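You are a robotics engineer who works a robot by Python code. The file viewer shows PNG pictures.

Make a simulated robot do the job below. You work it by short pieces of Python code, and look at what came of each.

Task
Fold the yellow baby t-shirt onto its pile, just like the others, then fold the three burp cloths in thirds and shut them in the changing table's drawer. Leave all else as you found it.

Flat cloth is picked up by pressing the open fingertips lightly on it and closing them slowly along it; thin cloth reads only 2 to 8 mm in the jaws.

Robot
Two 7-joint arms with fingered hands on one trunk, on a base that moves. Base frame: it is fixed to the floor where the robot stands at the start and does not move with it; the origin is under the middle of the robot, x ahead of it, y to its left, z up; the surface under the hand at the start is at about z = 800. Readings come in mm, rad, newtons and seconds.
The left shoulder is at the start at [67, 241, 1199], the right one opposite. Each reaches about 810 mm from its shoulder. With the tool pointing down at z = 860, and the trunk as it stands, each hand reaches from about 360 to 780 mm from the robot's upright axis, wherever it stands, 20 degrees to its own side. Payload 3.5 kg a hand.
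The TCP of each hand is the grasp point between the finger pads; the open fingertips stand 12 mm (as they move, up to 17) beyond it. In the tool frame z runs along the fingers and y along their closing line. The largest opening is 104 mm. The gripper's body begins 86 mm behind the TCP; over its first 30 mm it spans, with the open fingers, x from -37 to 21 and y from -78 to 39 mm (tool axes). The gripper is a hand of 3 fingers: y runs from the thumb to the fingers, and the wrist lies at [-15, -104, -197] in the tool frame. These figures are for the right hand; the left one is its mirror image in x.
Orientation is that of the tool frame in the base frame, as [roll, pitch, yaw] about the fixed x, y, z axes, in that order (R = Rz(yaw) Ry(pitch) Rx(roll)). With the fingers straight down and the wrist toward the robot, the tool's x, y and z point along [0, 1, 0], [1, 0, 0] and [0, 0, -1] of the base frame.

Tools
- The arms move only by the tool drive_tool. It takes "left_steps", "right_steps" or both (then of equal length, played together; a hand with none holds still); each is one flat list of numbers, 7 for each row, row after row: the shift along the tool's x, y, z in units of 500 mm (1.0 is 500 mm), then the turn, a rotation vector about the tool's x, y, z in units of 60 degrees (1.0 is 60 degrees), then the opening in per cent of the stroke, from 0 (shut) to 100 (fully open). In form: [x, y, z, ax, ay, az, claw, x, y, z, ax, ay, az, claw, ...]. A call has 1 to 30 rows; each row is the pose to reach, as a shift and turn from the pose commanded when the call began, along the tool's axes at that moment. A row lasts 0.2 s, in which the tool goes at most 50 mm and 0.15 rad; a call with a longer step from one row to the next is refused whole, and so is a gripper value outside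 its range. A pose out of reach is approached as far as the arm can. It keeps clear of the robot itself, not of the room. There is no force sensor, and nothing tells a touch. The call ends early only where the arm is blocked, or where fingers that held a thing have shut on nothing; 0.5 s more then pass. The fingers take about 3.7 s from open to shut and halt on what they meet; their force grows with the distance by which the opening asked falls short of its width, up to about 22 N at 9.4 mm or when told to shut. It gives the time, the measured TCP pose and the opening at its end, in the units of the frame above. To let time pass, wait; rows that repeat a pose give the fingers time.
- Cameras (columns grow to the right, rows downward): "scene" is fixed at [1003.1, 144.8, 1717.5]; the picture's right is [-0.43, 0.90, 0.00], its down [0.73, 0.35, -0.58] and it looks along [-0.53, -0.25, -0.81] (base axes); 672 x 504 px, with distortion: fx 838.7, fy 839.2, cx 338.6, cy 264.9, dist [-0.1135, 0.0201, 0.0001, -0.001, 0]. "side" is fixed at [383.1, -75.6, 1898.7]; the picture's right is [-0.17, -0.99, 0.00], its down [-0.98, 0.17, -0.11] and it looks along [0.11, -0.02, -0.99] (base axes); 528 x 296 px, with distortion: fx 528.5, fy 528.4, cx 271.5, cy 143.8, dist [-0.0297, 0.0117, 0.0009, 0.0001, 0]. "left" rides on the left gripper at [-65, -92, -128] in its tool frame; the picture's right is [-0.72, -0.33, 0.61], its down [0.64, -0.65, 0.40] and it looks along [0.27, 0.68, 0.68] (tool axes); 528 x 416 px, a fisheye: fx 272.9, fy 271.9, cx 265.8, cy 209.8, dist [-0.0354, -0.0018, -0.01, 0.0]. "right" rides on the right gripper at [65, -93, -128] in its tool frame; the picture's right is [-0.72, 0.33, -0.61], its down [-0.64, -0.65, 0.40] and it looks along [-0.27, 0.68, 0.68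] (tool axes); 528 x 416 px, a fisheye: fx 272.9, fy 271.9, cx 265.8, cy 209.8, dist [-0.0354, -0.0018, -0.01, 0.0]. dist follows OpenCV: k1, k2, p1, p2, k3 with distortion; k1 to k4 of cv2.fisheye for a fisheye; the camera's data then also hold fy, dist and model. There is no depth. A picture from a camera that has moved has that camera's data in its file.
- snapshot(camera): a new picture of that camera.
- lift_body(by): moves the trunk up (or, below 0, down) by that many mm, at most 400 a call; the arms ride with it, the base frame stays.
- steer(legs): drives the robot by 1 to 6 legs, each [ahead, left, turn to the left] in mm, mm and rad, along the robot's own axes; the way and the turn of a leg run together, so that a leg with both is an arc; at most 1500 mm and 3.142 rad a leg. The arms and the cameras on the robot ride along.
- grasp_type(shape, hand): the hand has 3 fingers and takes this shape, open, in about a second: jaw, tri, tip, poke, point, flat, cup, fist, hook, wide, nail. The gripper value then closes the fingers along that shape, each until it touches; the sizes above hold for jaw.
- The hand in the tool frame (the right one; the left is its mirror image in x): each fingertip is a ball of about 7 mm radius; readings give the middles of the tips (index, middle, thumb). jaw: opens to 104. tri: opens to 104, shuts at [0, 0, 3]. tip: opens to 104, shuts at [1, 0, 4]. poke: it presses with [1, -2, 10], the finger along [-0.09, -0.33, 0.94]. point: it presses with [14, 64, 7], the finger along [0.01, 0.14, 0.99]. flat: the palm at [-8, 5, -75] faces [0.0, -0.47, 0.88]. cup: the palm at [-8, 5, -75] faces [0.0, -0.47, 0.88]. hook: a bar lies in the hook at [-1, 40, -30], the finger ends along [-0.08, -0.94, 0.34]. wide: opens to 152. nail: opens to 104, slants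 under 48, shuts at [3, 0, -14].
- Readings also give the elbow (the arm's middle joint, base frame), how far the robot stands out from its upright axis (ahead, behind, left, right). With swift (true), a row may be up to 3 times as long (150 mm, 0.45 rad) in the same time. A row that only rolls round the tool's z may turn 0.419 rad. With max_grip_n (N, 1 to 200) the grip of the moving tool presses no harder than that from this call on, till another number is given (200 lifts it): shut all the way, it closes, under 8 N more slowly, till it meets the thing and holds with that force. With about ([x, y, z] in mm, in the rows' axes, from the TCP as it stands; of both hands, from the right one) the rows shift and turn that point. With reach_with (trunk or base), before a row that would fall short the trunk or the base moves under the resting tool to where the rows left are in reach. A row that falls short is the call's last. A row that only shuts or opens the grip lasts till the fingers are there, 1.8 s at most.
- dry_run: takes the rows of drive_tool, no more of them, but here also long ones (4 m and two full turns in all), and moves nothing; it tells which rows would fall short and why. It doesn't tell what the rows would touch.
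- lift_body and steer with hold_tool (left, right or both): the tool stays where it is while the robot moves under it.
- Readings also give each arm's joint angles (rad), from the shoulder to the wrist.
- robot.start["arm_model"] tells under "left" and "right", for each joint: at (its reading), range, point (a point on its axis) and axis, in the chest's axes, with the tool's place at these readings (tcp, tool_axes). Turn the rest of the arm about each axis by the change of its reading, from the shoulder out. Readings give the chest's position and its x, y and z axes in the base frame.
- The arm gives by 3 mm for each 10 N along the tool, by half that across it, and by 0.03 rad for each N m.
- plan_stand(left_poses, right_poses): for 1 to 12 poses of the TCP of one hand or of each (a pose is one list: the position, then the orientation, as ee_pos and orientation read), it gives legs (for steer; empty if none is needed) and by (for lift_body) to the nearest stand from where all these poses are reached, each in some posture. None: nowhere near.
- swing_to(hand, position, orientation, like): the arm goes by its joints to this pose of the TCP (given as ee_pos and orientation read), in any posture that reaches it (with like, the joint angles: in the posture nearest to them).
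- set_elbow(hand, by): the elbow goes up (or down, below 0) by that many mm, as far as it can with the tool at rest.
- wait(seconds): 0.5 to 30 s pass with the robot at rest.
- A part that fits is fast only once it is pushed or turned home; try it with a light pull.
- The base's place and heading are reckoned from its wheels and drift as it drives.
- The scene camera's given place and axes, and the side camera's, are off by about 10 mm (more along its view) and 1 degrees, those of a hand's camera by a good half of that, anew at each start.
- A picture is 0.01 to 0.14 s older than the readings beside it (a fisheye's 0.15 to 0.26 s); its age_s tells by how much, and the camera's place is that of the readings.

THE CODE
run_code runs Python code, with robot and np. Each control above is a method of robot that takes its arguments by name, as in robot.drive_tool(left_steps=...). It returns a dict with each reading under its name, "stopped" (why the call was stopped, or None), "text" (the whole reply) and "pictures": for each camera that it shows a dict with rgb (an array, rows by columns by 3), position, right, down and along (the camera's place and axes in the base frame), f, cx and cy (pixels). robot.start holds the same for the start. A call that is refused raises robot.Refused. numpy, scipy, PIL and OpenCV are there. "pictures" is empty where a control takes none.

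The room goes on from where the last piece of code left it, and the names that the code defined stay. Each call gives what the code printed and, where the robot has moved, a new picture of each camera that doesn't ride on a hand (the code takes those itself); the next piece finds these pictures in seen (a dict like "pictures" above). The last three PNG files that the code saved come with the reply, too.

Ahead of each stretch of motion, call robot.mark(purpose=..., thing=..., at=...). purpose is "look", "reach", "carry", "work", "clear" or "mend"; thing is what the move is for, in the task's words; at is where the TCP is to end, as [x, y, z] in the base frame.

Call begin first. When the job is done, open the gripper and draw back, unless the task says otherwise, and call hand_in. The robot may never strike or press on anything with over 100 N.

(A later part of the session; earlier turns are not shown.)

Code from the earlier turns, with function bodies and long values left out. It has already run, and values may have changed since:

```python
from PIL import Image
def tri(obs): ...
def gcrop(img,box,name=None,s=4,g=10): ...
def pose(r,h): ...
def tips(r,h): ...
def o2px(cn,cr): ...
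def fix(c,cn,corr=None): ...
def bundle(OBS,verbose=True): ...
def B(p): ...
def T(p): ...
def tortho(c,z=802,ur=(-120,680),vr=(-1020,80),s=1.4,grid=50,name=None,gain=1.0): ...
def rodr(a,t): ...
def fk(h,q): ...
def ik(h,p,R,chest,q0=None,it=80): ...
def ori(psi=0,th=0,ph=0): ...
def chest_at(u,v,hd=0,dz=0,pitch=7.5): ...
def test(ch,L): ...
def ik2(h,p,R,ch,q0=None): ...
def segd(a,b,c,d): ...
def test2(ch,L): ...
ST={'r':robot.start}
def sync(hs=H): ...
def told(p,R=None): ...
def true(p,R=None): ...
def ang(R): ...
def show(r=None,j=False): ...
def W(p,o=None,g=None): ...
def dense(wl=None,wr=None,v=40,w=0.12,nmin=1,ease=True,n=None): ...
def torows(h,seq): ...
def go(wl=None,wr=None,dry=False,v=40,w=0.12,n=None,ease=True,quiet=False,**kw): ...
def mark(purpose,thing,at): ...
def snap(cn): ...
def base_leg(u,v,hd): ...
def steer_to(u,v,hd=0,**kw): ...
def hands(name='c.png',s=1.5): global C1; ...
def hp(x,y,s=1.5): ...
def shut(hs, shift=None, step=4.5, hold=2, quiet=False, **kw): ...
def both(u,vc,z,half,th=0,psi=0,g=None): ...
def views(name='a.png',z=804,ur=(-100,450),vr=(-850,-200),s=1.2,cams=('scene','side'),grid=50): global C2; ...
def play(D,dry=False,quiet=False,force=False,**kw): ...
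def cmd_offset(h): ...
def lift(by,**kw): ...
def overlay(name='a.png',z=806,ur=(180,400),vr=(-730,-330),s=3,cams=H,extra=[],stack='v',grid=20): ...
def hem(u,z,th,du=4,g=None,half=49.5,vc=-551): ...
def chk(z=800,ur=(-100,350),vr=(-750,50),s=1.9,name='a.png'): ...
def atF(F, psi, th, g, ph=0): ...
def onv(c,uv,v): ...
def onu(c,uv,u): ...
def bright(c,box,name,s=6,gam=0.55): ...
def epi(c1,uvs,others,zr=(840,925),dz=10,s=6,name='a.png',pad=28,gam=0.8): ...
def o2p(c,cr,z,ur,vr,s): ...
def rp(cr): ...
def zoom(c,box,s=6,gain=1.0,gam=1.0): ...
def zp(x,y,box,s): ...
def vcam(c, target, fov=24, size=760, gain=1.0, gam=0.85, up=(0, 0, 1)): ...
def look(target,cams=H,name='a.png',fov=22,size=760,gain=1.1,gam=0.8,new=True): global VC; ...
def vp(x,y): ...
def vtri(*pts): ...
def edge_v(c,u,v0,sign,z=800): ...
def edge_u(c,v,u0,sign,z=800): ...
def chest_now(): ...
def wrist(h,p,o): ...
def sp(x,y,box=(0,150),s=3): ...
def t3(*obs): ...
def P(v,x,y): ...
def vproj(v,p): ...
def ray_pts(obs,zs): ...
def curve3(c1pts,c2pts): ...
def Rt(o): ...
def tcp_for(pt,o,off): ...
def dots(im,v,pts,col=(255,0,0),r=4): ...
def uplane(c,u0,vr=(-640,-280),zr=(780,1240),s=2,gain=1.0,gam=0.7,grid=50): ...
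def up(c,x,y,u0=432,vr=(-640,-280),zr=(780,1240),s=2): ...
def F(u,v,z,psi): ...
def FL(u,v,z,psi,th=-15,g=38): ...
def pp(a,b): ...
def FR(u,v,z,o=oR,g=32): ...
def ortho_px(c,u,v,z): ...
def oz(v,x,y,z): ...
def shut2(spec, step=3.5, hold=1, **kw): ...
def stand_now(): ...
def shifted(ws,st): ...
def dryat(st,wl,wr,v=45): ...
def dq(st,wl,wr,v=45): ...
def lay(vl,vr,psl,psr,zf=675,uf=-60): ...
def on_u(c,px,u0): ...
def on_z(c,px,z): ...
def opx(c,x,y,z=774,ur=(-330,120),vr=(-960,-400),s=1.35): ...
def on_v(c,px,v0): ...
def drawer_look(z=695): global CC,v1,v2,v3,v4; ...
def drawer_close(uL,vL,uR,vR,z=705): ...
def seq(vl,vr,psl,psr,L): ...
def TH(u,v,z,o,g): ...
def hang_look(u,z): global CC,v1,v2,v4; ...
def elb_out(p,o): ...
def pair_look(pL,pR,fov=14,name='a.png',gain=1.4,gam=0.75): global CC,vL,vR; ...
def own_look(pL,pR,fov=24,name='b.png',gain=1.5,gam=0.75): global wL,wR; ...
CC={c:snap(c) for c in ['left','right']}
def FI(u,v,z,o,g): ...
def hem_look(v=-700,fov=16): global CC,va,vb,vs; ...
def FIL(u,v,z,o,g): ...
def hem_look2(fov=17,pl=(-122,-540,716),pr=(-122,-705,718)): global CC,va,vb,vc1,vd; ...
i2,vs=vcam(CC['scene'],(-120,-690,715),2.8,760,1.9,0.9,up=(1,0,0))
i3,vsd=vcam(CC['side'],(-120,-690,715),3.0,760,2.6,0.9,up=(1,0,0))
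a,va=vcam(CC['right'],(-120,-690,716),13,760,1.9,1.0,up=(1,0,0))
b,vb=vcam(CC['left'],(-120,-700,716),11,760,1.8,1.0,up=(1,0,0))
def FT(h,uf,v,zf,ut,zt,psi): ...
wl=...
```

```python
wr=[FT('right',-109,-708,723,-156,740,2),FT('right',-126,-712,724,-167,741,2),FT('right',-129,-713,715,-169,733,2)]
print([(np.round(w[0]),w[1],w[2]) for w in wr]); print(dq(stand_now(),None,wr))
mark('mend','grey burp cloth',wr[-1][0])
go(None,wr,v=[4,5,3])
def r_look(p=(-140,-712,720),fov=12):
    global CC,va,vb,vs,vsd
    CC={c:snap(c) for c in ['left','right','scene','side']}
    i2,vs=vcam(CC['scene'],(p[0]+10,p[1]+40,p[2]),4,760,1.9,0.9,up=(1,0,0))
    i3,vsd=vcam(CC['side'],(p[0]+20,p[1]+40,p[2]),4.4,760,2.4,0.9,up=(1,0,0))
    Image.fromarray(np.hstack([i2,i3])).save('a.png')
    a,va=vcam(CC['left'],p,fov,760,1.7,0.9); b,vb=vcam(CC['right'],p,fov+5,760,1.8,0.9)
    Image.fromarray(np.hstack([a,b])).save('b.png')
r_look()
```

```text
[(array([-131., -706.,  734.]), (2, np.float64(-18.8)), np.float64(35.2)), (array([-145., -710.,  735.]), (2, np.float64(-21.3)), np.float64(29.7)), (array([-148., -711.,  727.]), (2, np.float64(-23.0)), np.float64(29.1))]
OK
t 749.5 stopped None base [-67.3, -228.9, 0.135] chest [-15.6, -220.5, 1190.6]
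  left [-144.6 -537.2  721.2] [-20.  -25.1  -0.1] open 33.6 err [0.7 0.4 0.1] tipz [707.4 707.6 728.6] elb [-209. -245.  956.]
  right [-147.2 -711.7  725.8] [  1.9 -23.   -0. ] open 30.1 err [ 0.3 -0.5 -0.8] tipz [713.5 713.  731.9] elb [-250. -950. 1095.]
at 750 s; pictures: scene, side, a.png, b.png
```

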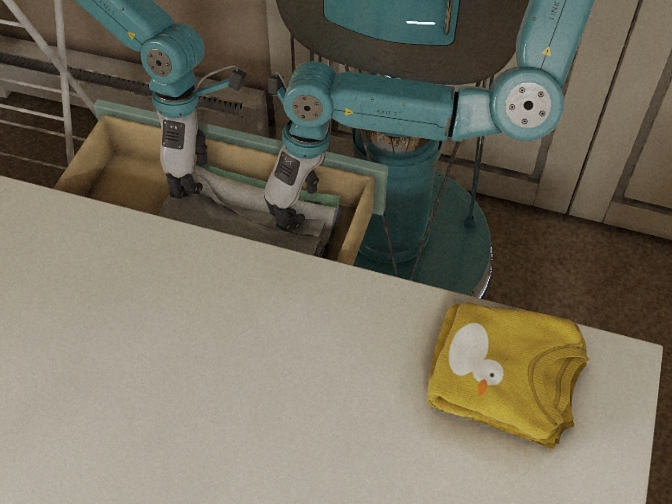

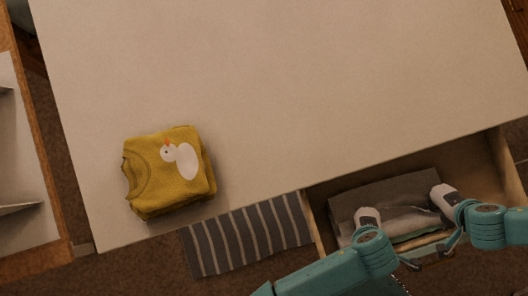

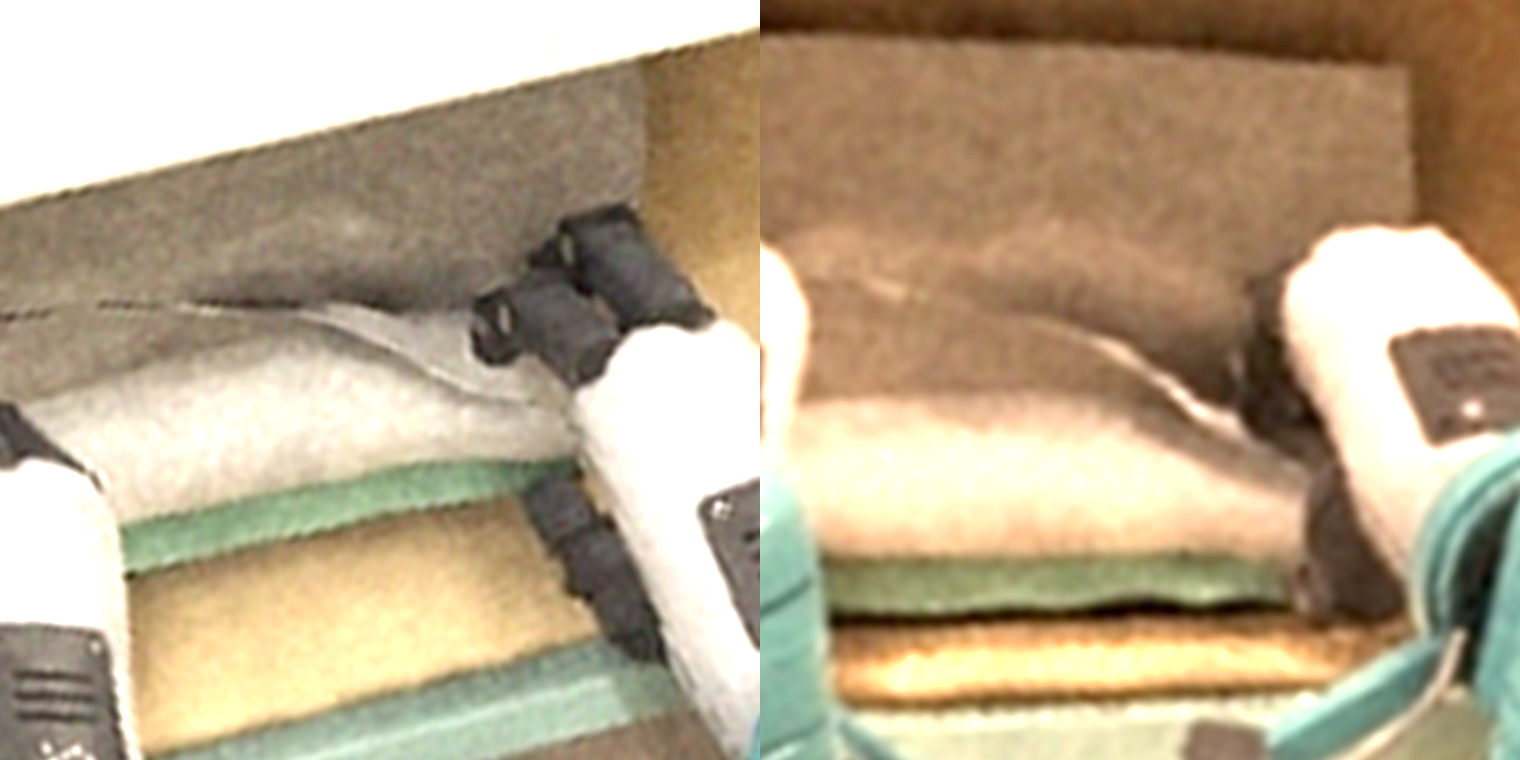

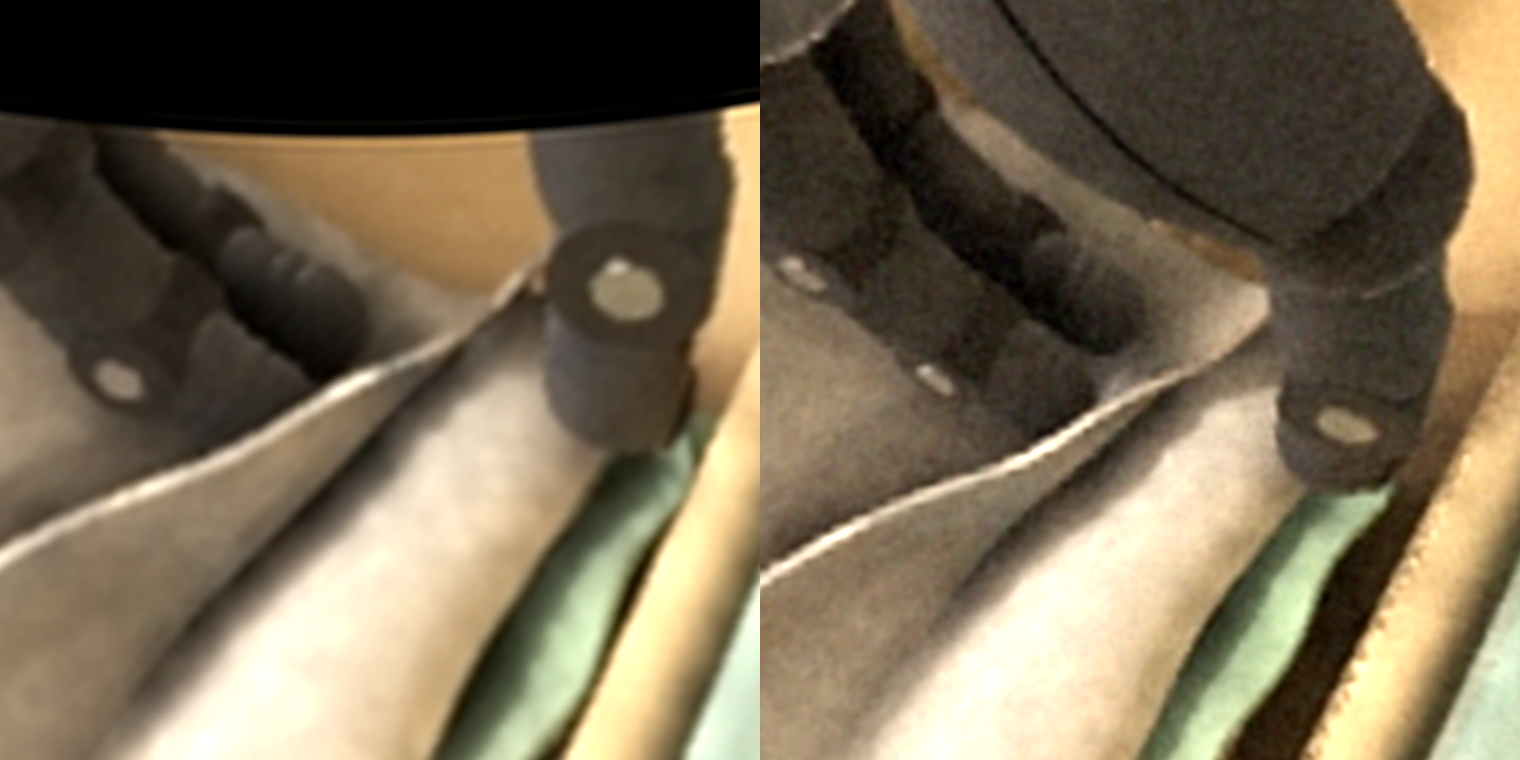

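```python
wr=[FT('right',-127,-700,712.5,-167,733,-6),FT('right',-125,-670,710.5,-165,733,-16),FT('right',-124,-640,709.5,-164,733,-22)]
wl=[W((-138,-530,768),(-18,-20),38),W((-115,-500,812),(-14,-10),46),W((-85,-455,835),(-12,0),52)]
wr2=[FT('right',-124,-570,708.5,-163,732,-22),FT('right',-125,-500,709,-163,732,-22)]
wl2=[W((-40,-385,860),(-8,8),60),W((0,-320,875),(-5,12),66)]
print([(np.round(w[0]),w[1],w[2]) for w in wr+wr2]); print(dq(stand_now(),wl+wl2,wr+wr2))
mark('mend','grey burp cloth',wr2[-1][0])
go(wl,wr,v=[12,10,10])
r_look((-130,-640,716),fov=20)
```

```text
[(array([-145., -696.,  725.]), (-6, np.float64(-25.9)), np.float64(30.4)), (array([-143., -662.,  724.]), (-16, np.float64(-27.3)), np.float64(32.5)), (array([-141., -630.,  724.]), (-22, np.float64(-27.5)), np.float64(34.4)), (array([-141., -560.,  723.]), (-22, np.float64(-28.1)), np.float64(33.4)), (array([-141., -491.,  723.]), (-22, np.float64(-28.2)), np.float64(32.2))]
OK
t 753.2 stopped None base [-67.3, -228.9, 0.135] chest [-15.7, -220.4, 1191.0]
  left [ -84.7 -454.8  835. ] [-12.   -0.2   0. ] open 50.8 err [0.3 0.2 0. ] tipz [830.3 831.1 832. ] elb [-194. -143.  984.]
  right [-141.3 -629.9  723. ] [-21.8 -27.3   0. ] open 33.8 err [ 0.1  0.3 -0.8] tipz [708.8 708.6 731.5] elb [-203. -893. 1059.]
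at 753 s; pictures: scene, side, a.png, b.png
```

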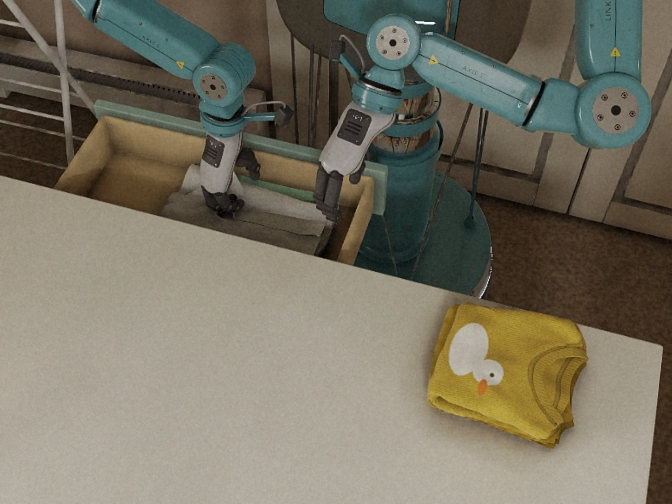

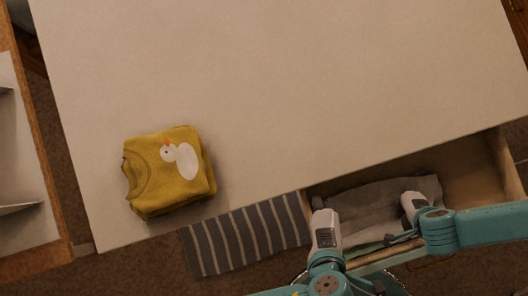

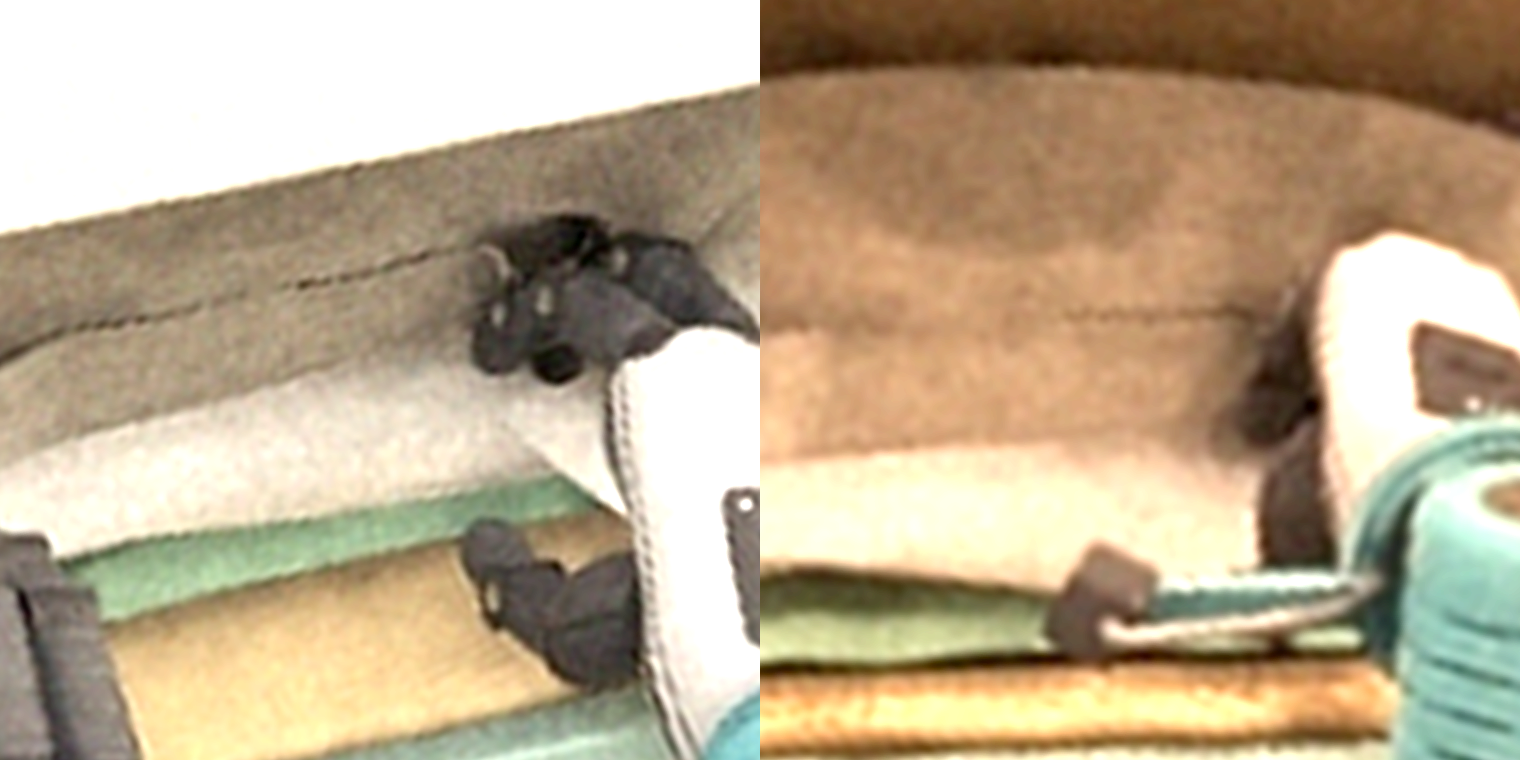

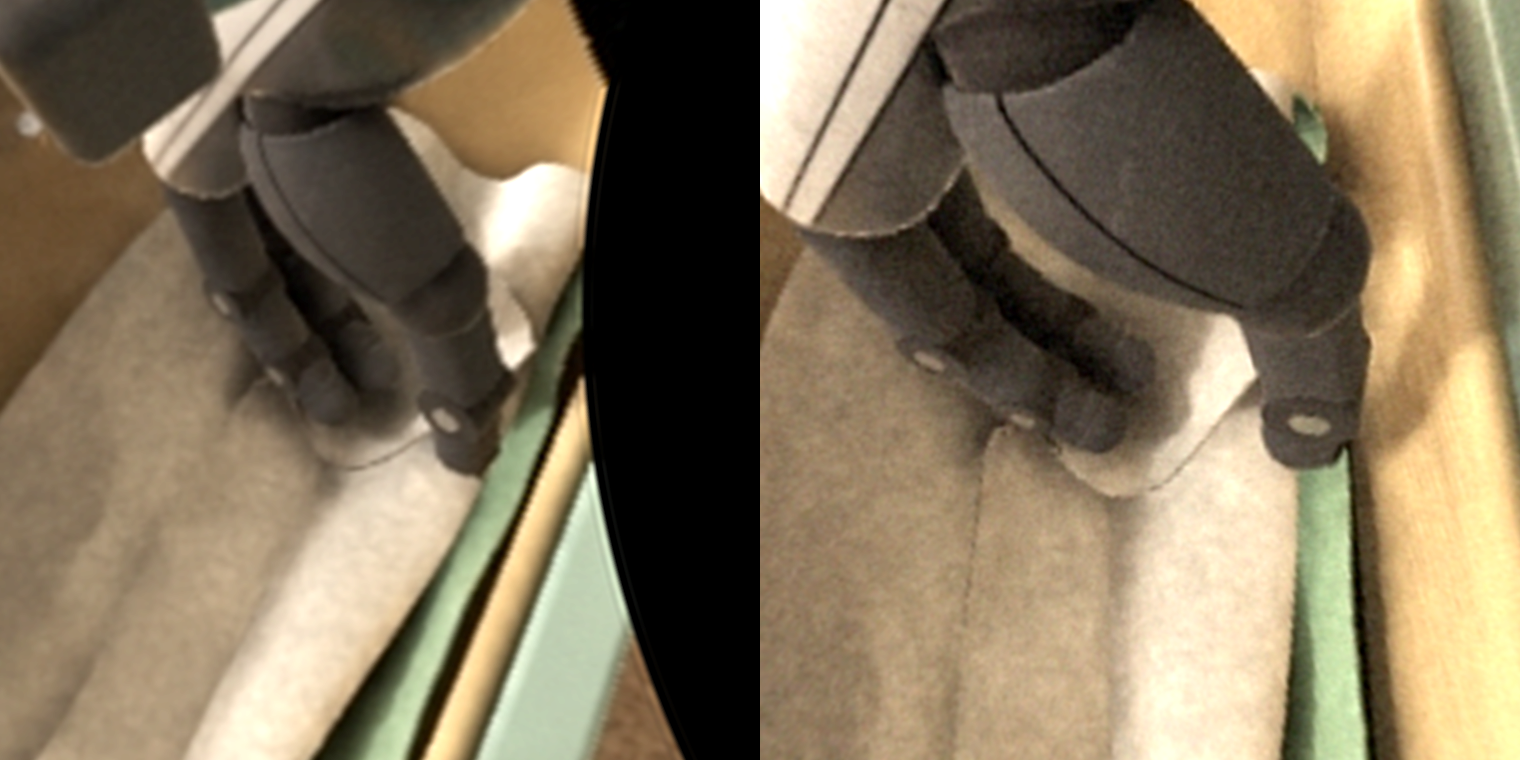

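```python
im=np.hstack([tortho(CC[c],z=712,ur=(-200,-20),vr=(-770,-460),s=2.5,grid=25,gain=1.7) for c in ('scene','side')])
im2=np.hstack([tortho(CC[c],z=712,ur=(-200,-20),vr=(-770,-460),s=2.5,grid=25,gain=1.5) for c in ('left','right')])
Image.fromarray(np.vstack([im,im2])).save('a.png')
a,va=vcam(CC['left'],(-122,-635,712),8,760,1.9,1.0); b,vb=vcam(CC['right'],(-122,-635,712),12,760,2.0,1.0)
Image.fromarray(np.hstack([a,b])).save('b.png')
print(np.round(T(true(tips(ST['r'],'right'))),1))
```

```text
[[-121.3 -631.4  708.8]
 [-128.  -647.1  708.6]
 [-162.2 -621.5  731.5]]
at 753 s; pictures: a.png, b.png
```

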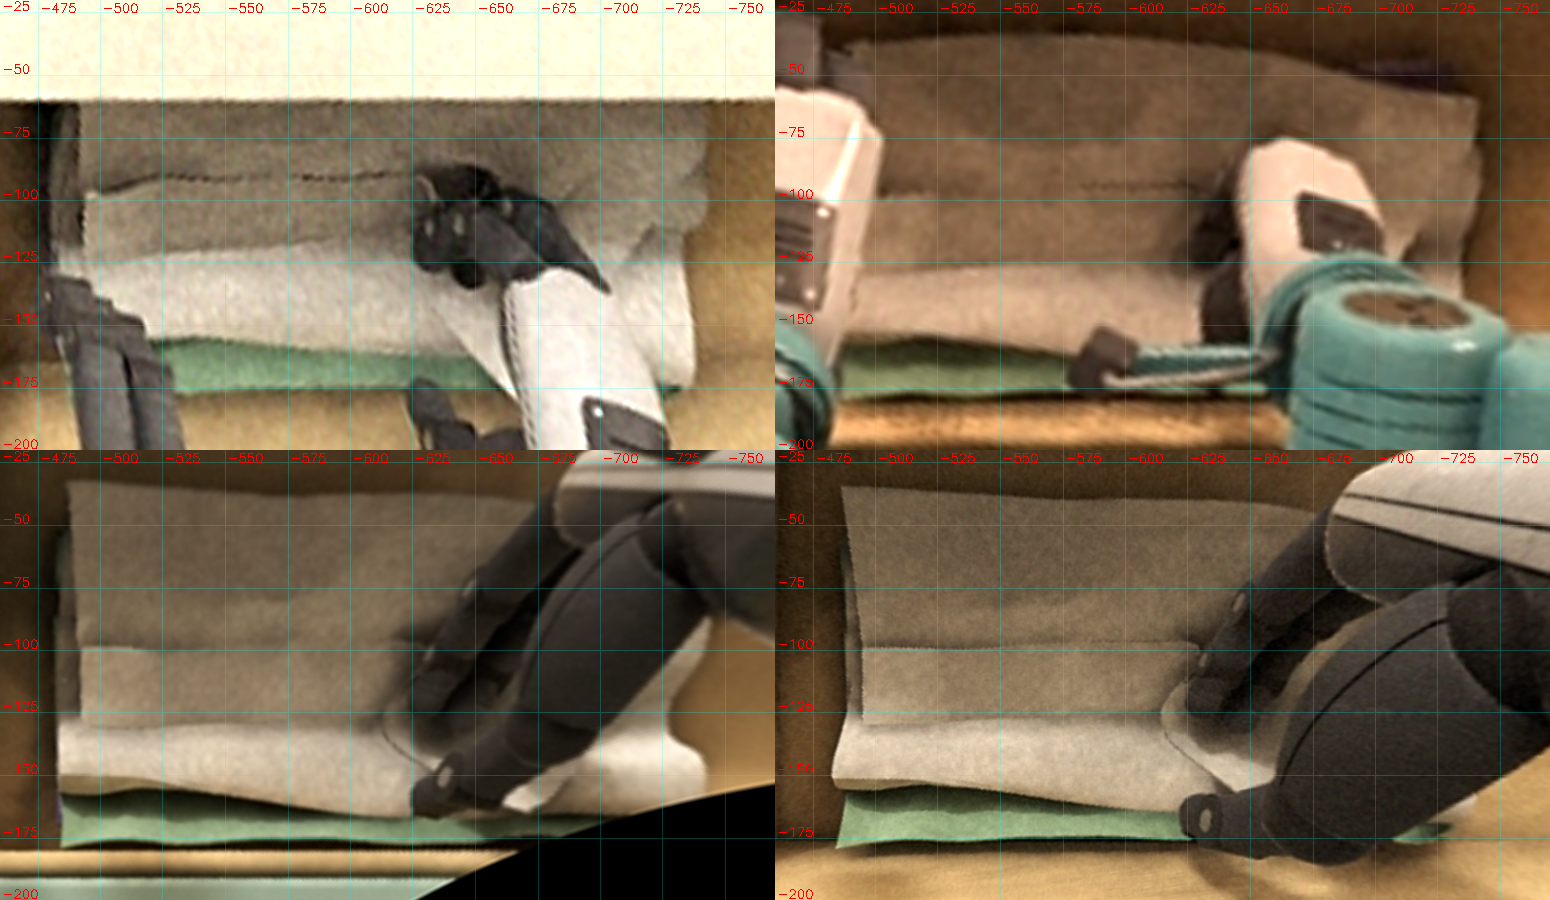

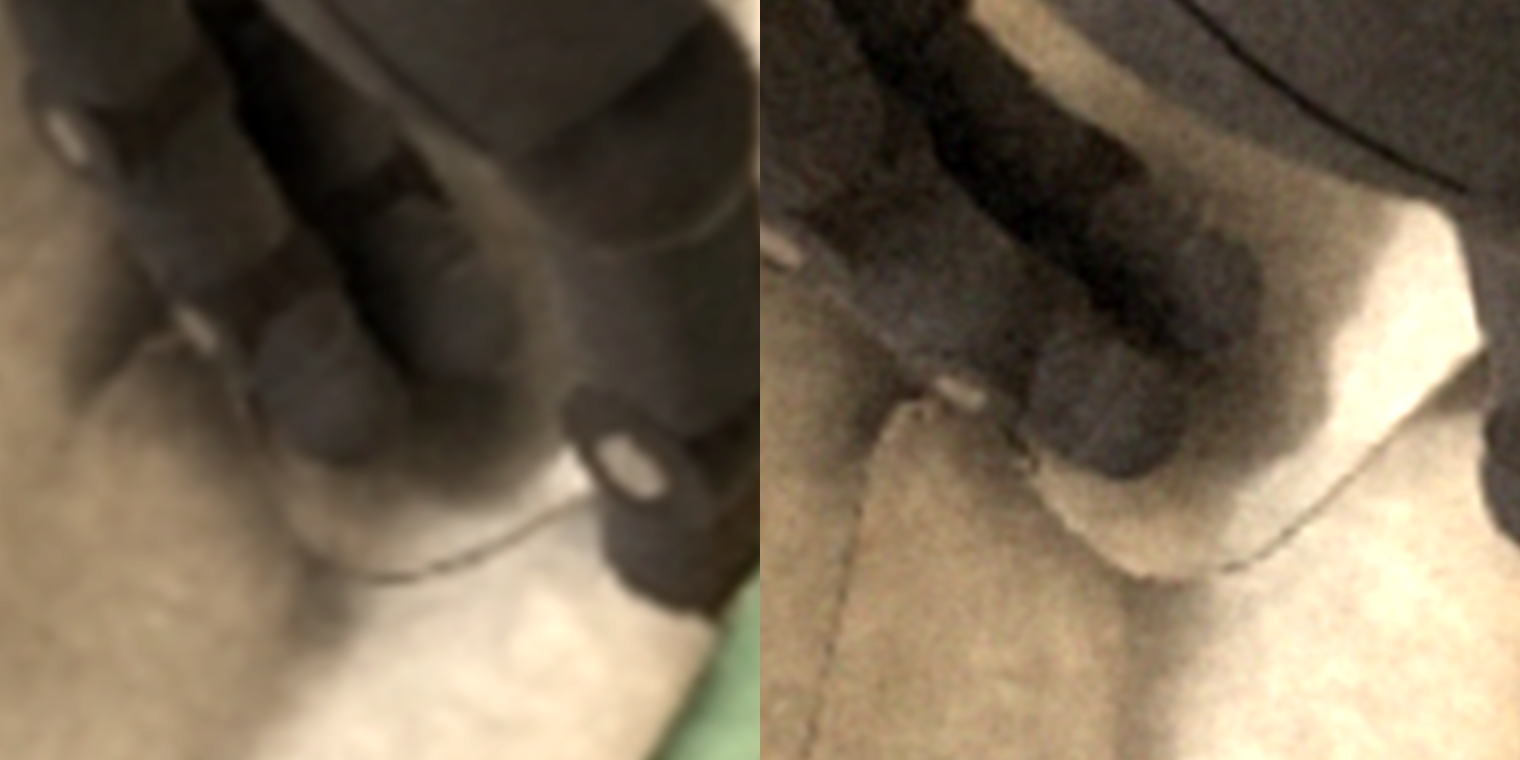

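```python
wr=[FT('right',-125,-670,710.5,-165,733,-16),FT('right',-127,-700,712,-167,733,-6),FT('right',-129,-714,713.5,-169,733,2)]
mark('mend','grey burp cloth',wr[-1][0])
go(None,wr,v=8)
r_look((-135,-705,718),fov=14)
```

```text
t 755.9 stopped None base [-67.3, -228.9, 0.135] chest [-15.7, -220.5, 1190.6]
  left [ -84.9 -454.8  834.9] [-12.   -0.3   0. ] open 50.8 err [ 0.1  0.2 -0.1] tipz [830.1 830.9 832. ] elb [-194. -144.  984.]
  right [-147.  -712.1  725.5] [  2.  -24.8  -0. ] open 31.3 err [ 0.5  0.  -0.4] tipz [712.1 711.9 732.4] elb [-245. -948. 1098.]
at 756 s; pictures: scene, side, a.png, b.png
```

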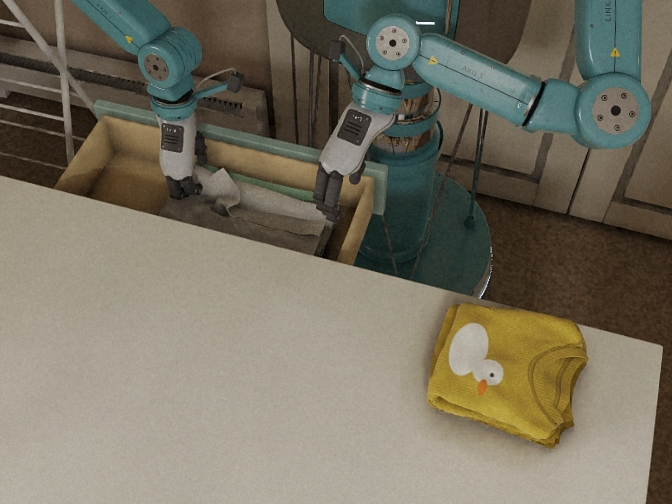

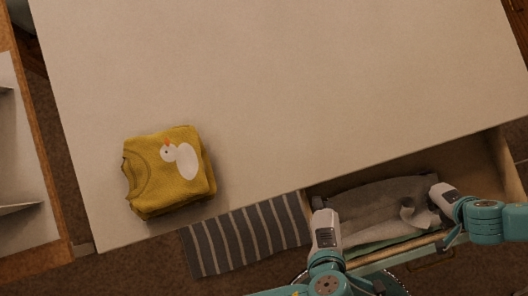

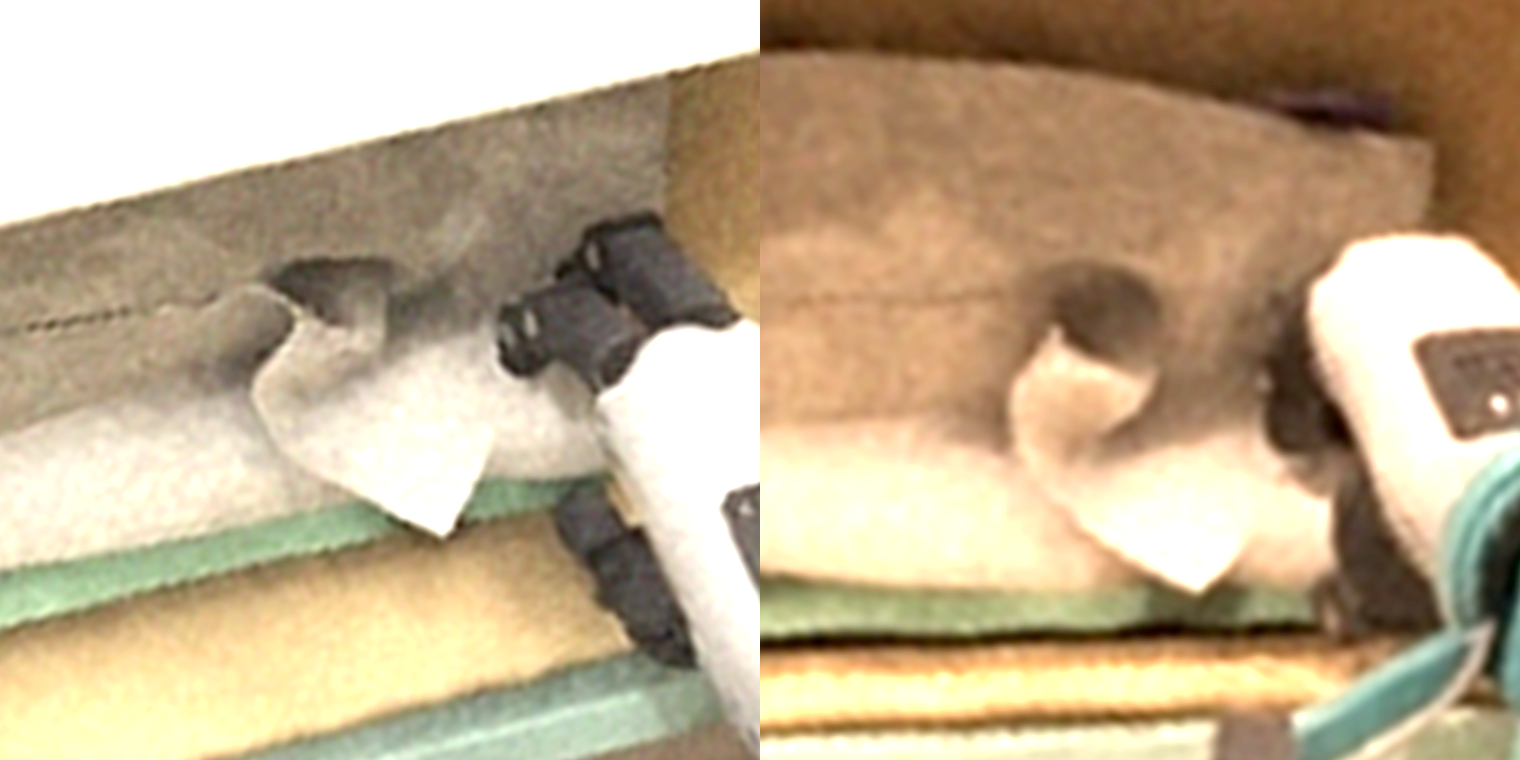

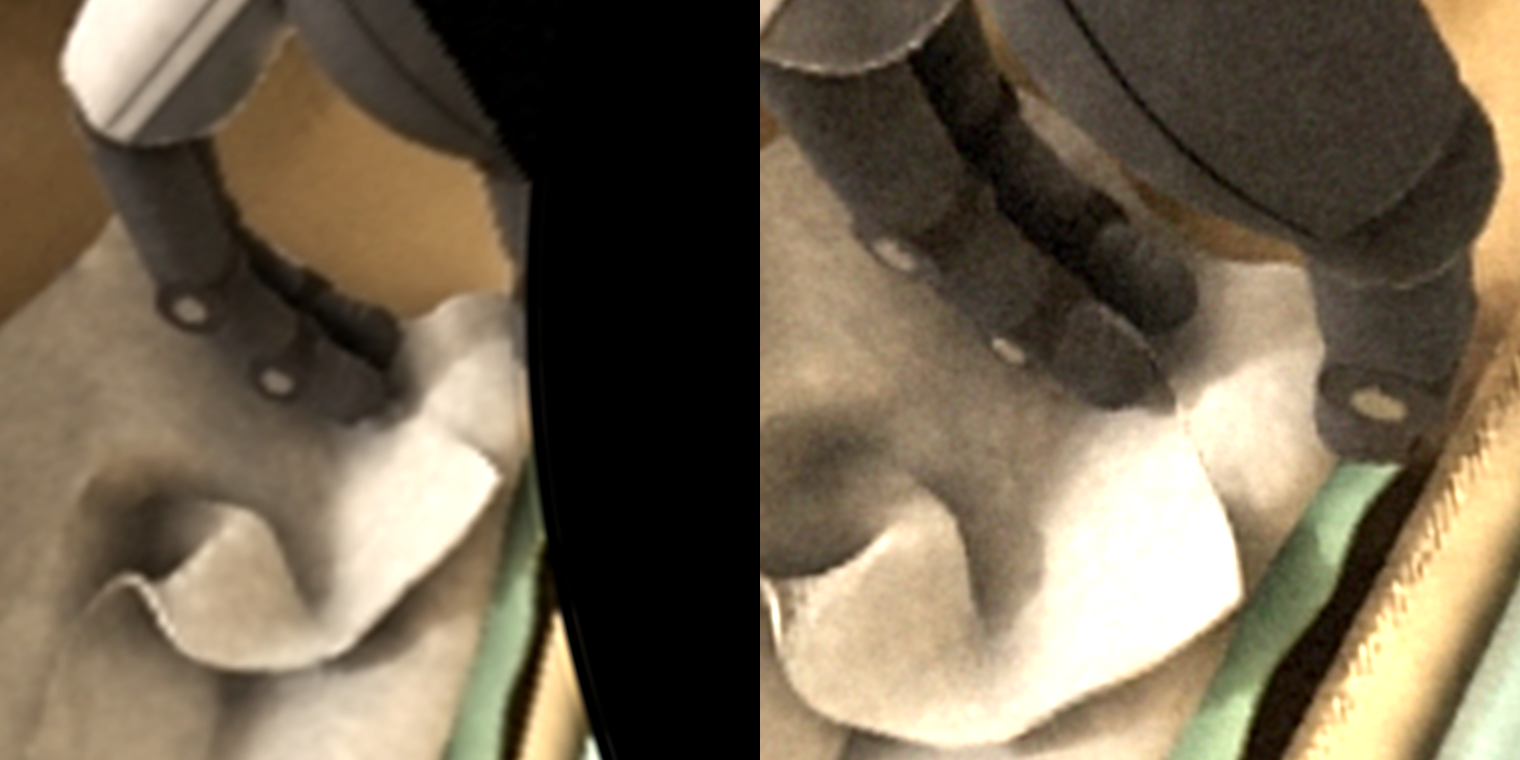

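```python
print('corner',t3(P(vs,443,538),P(vsd,440,595),P(va,500,478),P(vb,483,597)))
print('side edge',t3(P(vs,492,432),P(va,440,420),P(vb,430,435)))
print('pucker apex',t3(P(vs,298,310),P(vsd,298,328),P(va,165,580)))
print('front edge',t3(P(vs,310,472),P(vsd,315,512),P(va,350,645),P(vb,240,740)))
print('pucker right',t3(P(vs,380,350),P(vsd,392,380),P(va,245,505),P(vb,155,478)))
im=np.hstack([tortho(CC[c],z=720,ur=(-200,-20),vr=(-770,-460),s=2.5,grid=25,gain=1.7) for c in ('scene','side')])
im2=np.hstack([tortho(CC[c],z=720,ur=(-200,-20),vr=(-770,-460),s=2.5,grid=25,gain=1.5) for c in ('left','right')])
Image.fromarray(np.vstack([im,im2])).save('a.png')
```

```text
corner (array([-167.5, -678.2,  729.6]), [[-0.9, 0.2], [0.4, -0.0], [0.7, -0.3], [-3.7, -3.3]])
side edge (array([-148.8, -697.9,  718.4]), [[-1.7, -0.5], [-0.8, -0.9], [-5.5, -0.8]])
pucker apex (array([-104.8, -647.8,  709.3]), [[-0.4, 0.1], [1.0, 0.8], [-2.2, 0.8]])
front edge (array([-147.9, -647. ,  714.3]), [[0.0, 1.2], [-1.0, 0.4], [2.2, -2.6], [-0.4, -0.9]])
pucker right (array([-116.2, -668.5,  716.2]), [[-2.0, 0.2], [0.2, 0.4], [-0.7, -1.6], [-6.1, -1.5]])
at 756 s; pictures: a.png
```

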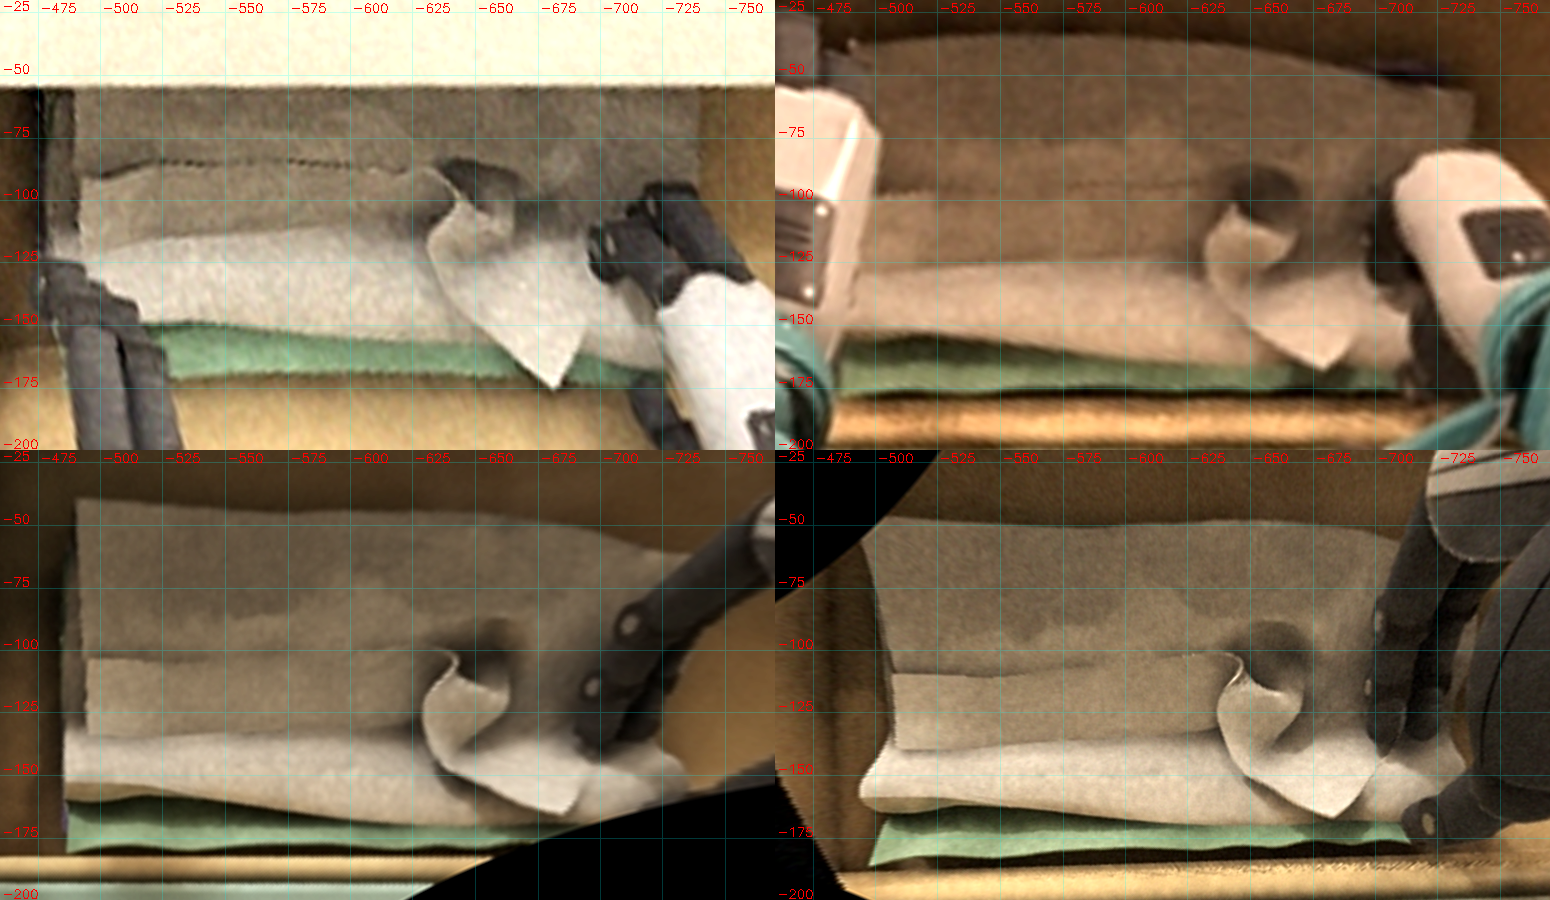

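```python
for psi in (60,75,90,-60,-75,-90):
    for th in (0,15):
        w=[W((-140,-712,765),(2,-20),31),W((-150,-690,765),(psi,th),40),W((-152,-682,725),(psi,th),40)]
        print(psi,th,dq(stand_now(),None,w),elb_out(w[-1][0],w[-1][1]))
a,va=vcam(CC['left'],(-150,-712,760),22,900,1.7,0.8); Image.fromarray(a).save('a.png')
a,vb=vcam(CC['right'],(-130,-708,716),9,800,2.0,0.9); Image.fromarray(a).save('b.png')
```

```text
60 0 OK [-316. -974. 1080.]
60 15 OK [-336. -981. 1083.]
75 0 OK [-305. -970. 1079.]
75 15 OK [-321. -976. 1080.]
90 0 OK [-290. -963. 1076.]
90 15 OK [-300. -966. 1073.]
-60 0 OK [-257. -871.  980.]
-60 15 r rows 10-11/11 joint 6, 7 at its end (1 is  4.0mm 0.07rad [-271. -831.  945.]
-75 0 OK [-240. -855.  981.]
-75 15 r rows 11-13/13 joint 6, 7 at its end (1 is  2.0mm 0.07rad [-246. -810.  950.]
-90 0 r rows 13-14/14 joint 6, 7 at its end (1 is  3.0mm 0.087rad [-224. -845.  986.]
-90 15 r rows 12-14/14 joint 6, 7 at its end (1 is  5.0mm 0.175rad [-223. -795.  960.]
at 756 s; pictures: scene, side, a.png, b.png
```

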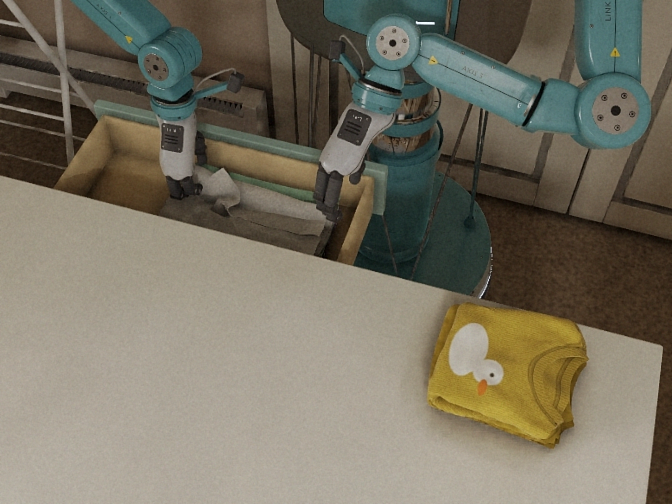

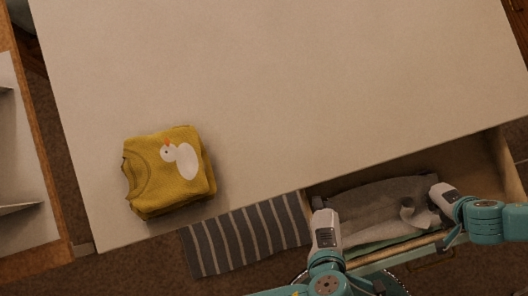

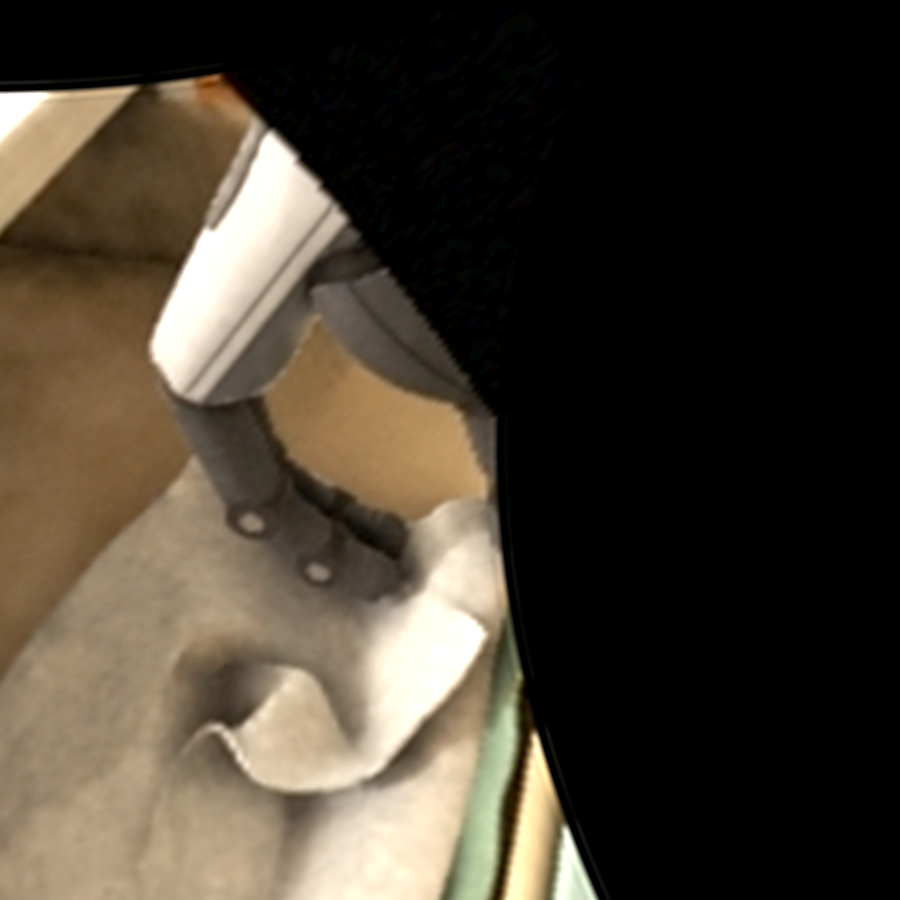

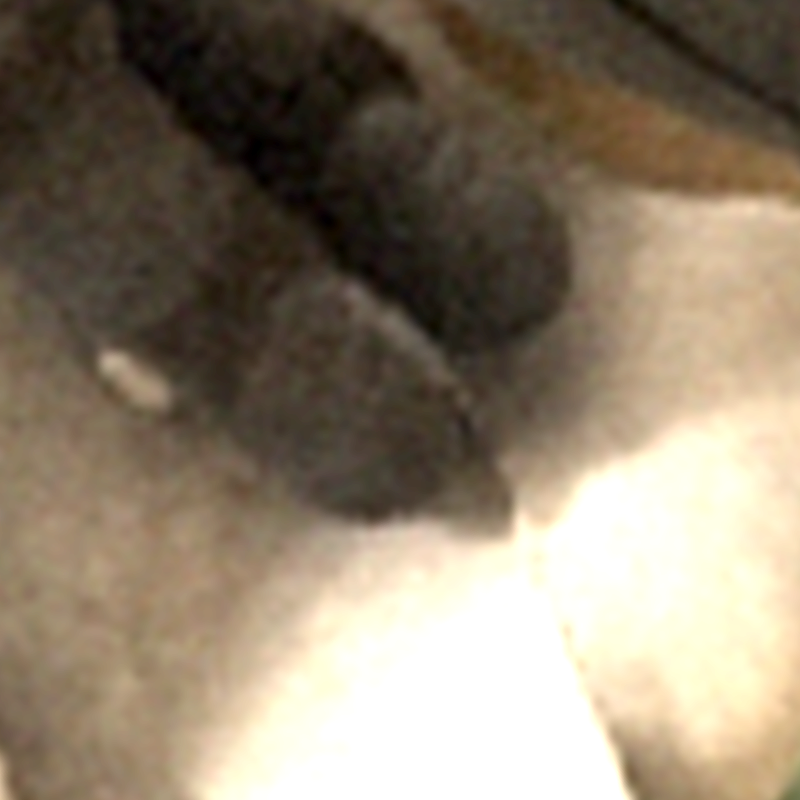

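```python
wr=[FT('right',-127,-724,724,-167,743,2),FT('right',-122,-746,738,-162,756,2)]
mark('mend','grey burp cloth',wr[-1][0])
go(None,wr,v=6)
r_look((-135,-705,725),fov=16)
```

```text
t 757.9 stopped None base [-67.3, -228.9, 0.135] chest [-15.7, -220.5, 1190.6]
  left [ -84.9 -454.8  834.8] [-12.   -0.3   0. ] open 50.8 err [ 0.1  0.2 -0.2] tipz [830.  830.8 831.9] elb [-194. -144.  984.]
  right [-140.  -744.4  749.3] [  1.9 -23.3   0. ] open 30.6 err [ 0.6 -0.3 -0.3] tipz [736.4 736.2 755.7] elb [-271. -969. 1119.]
at 758 s; pictures: scene, side, a.png, b.png
```

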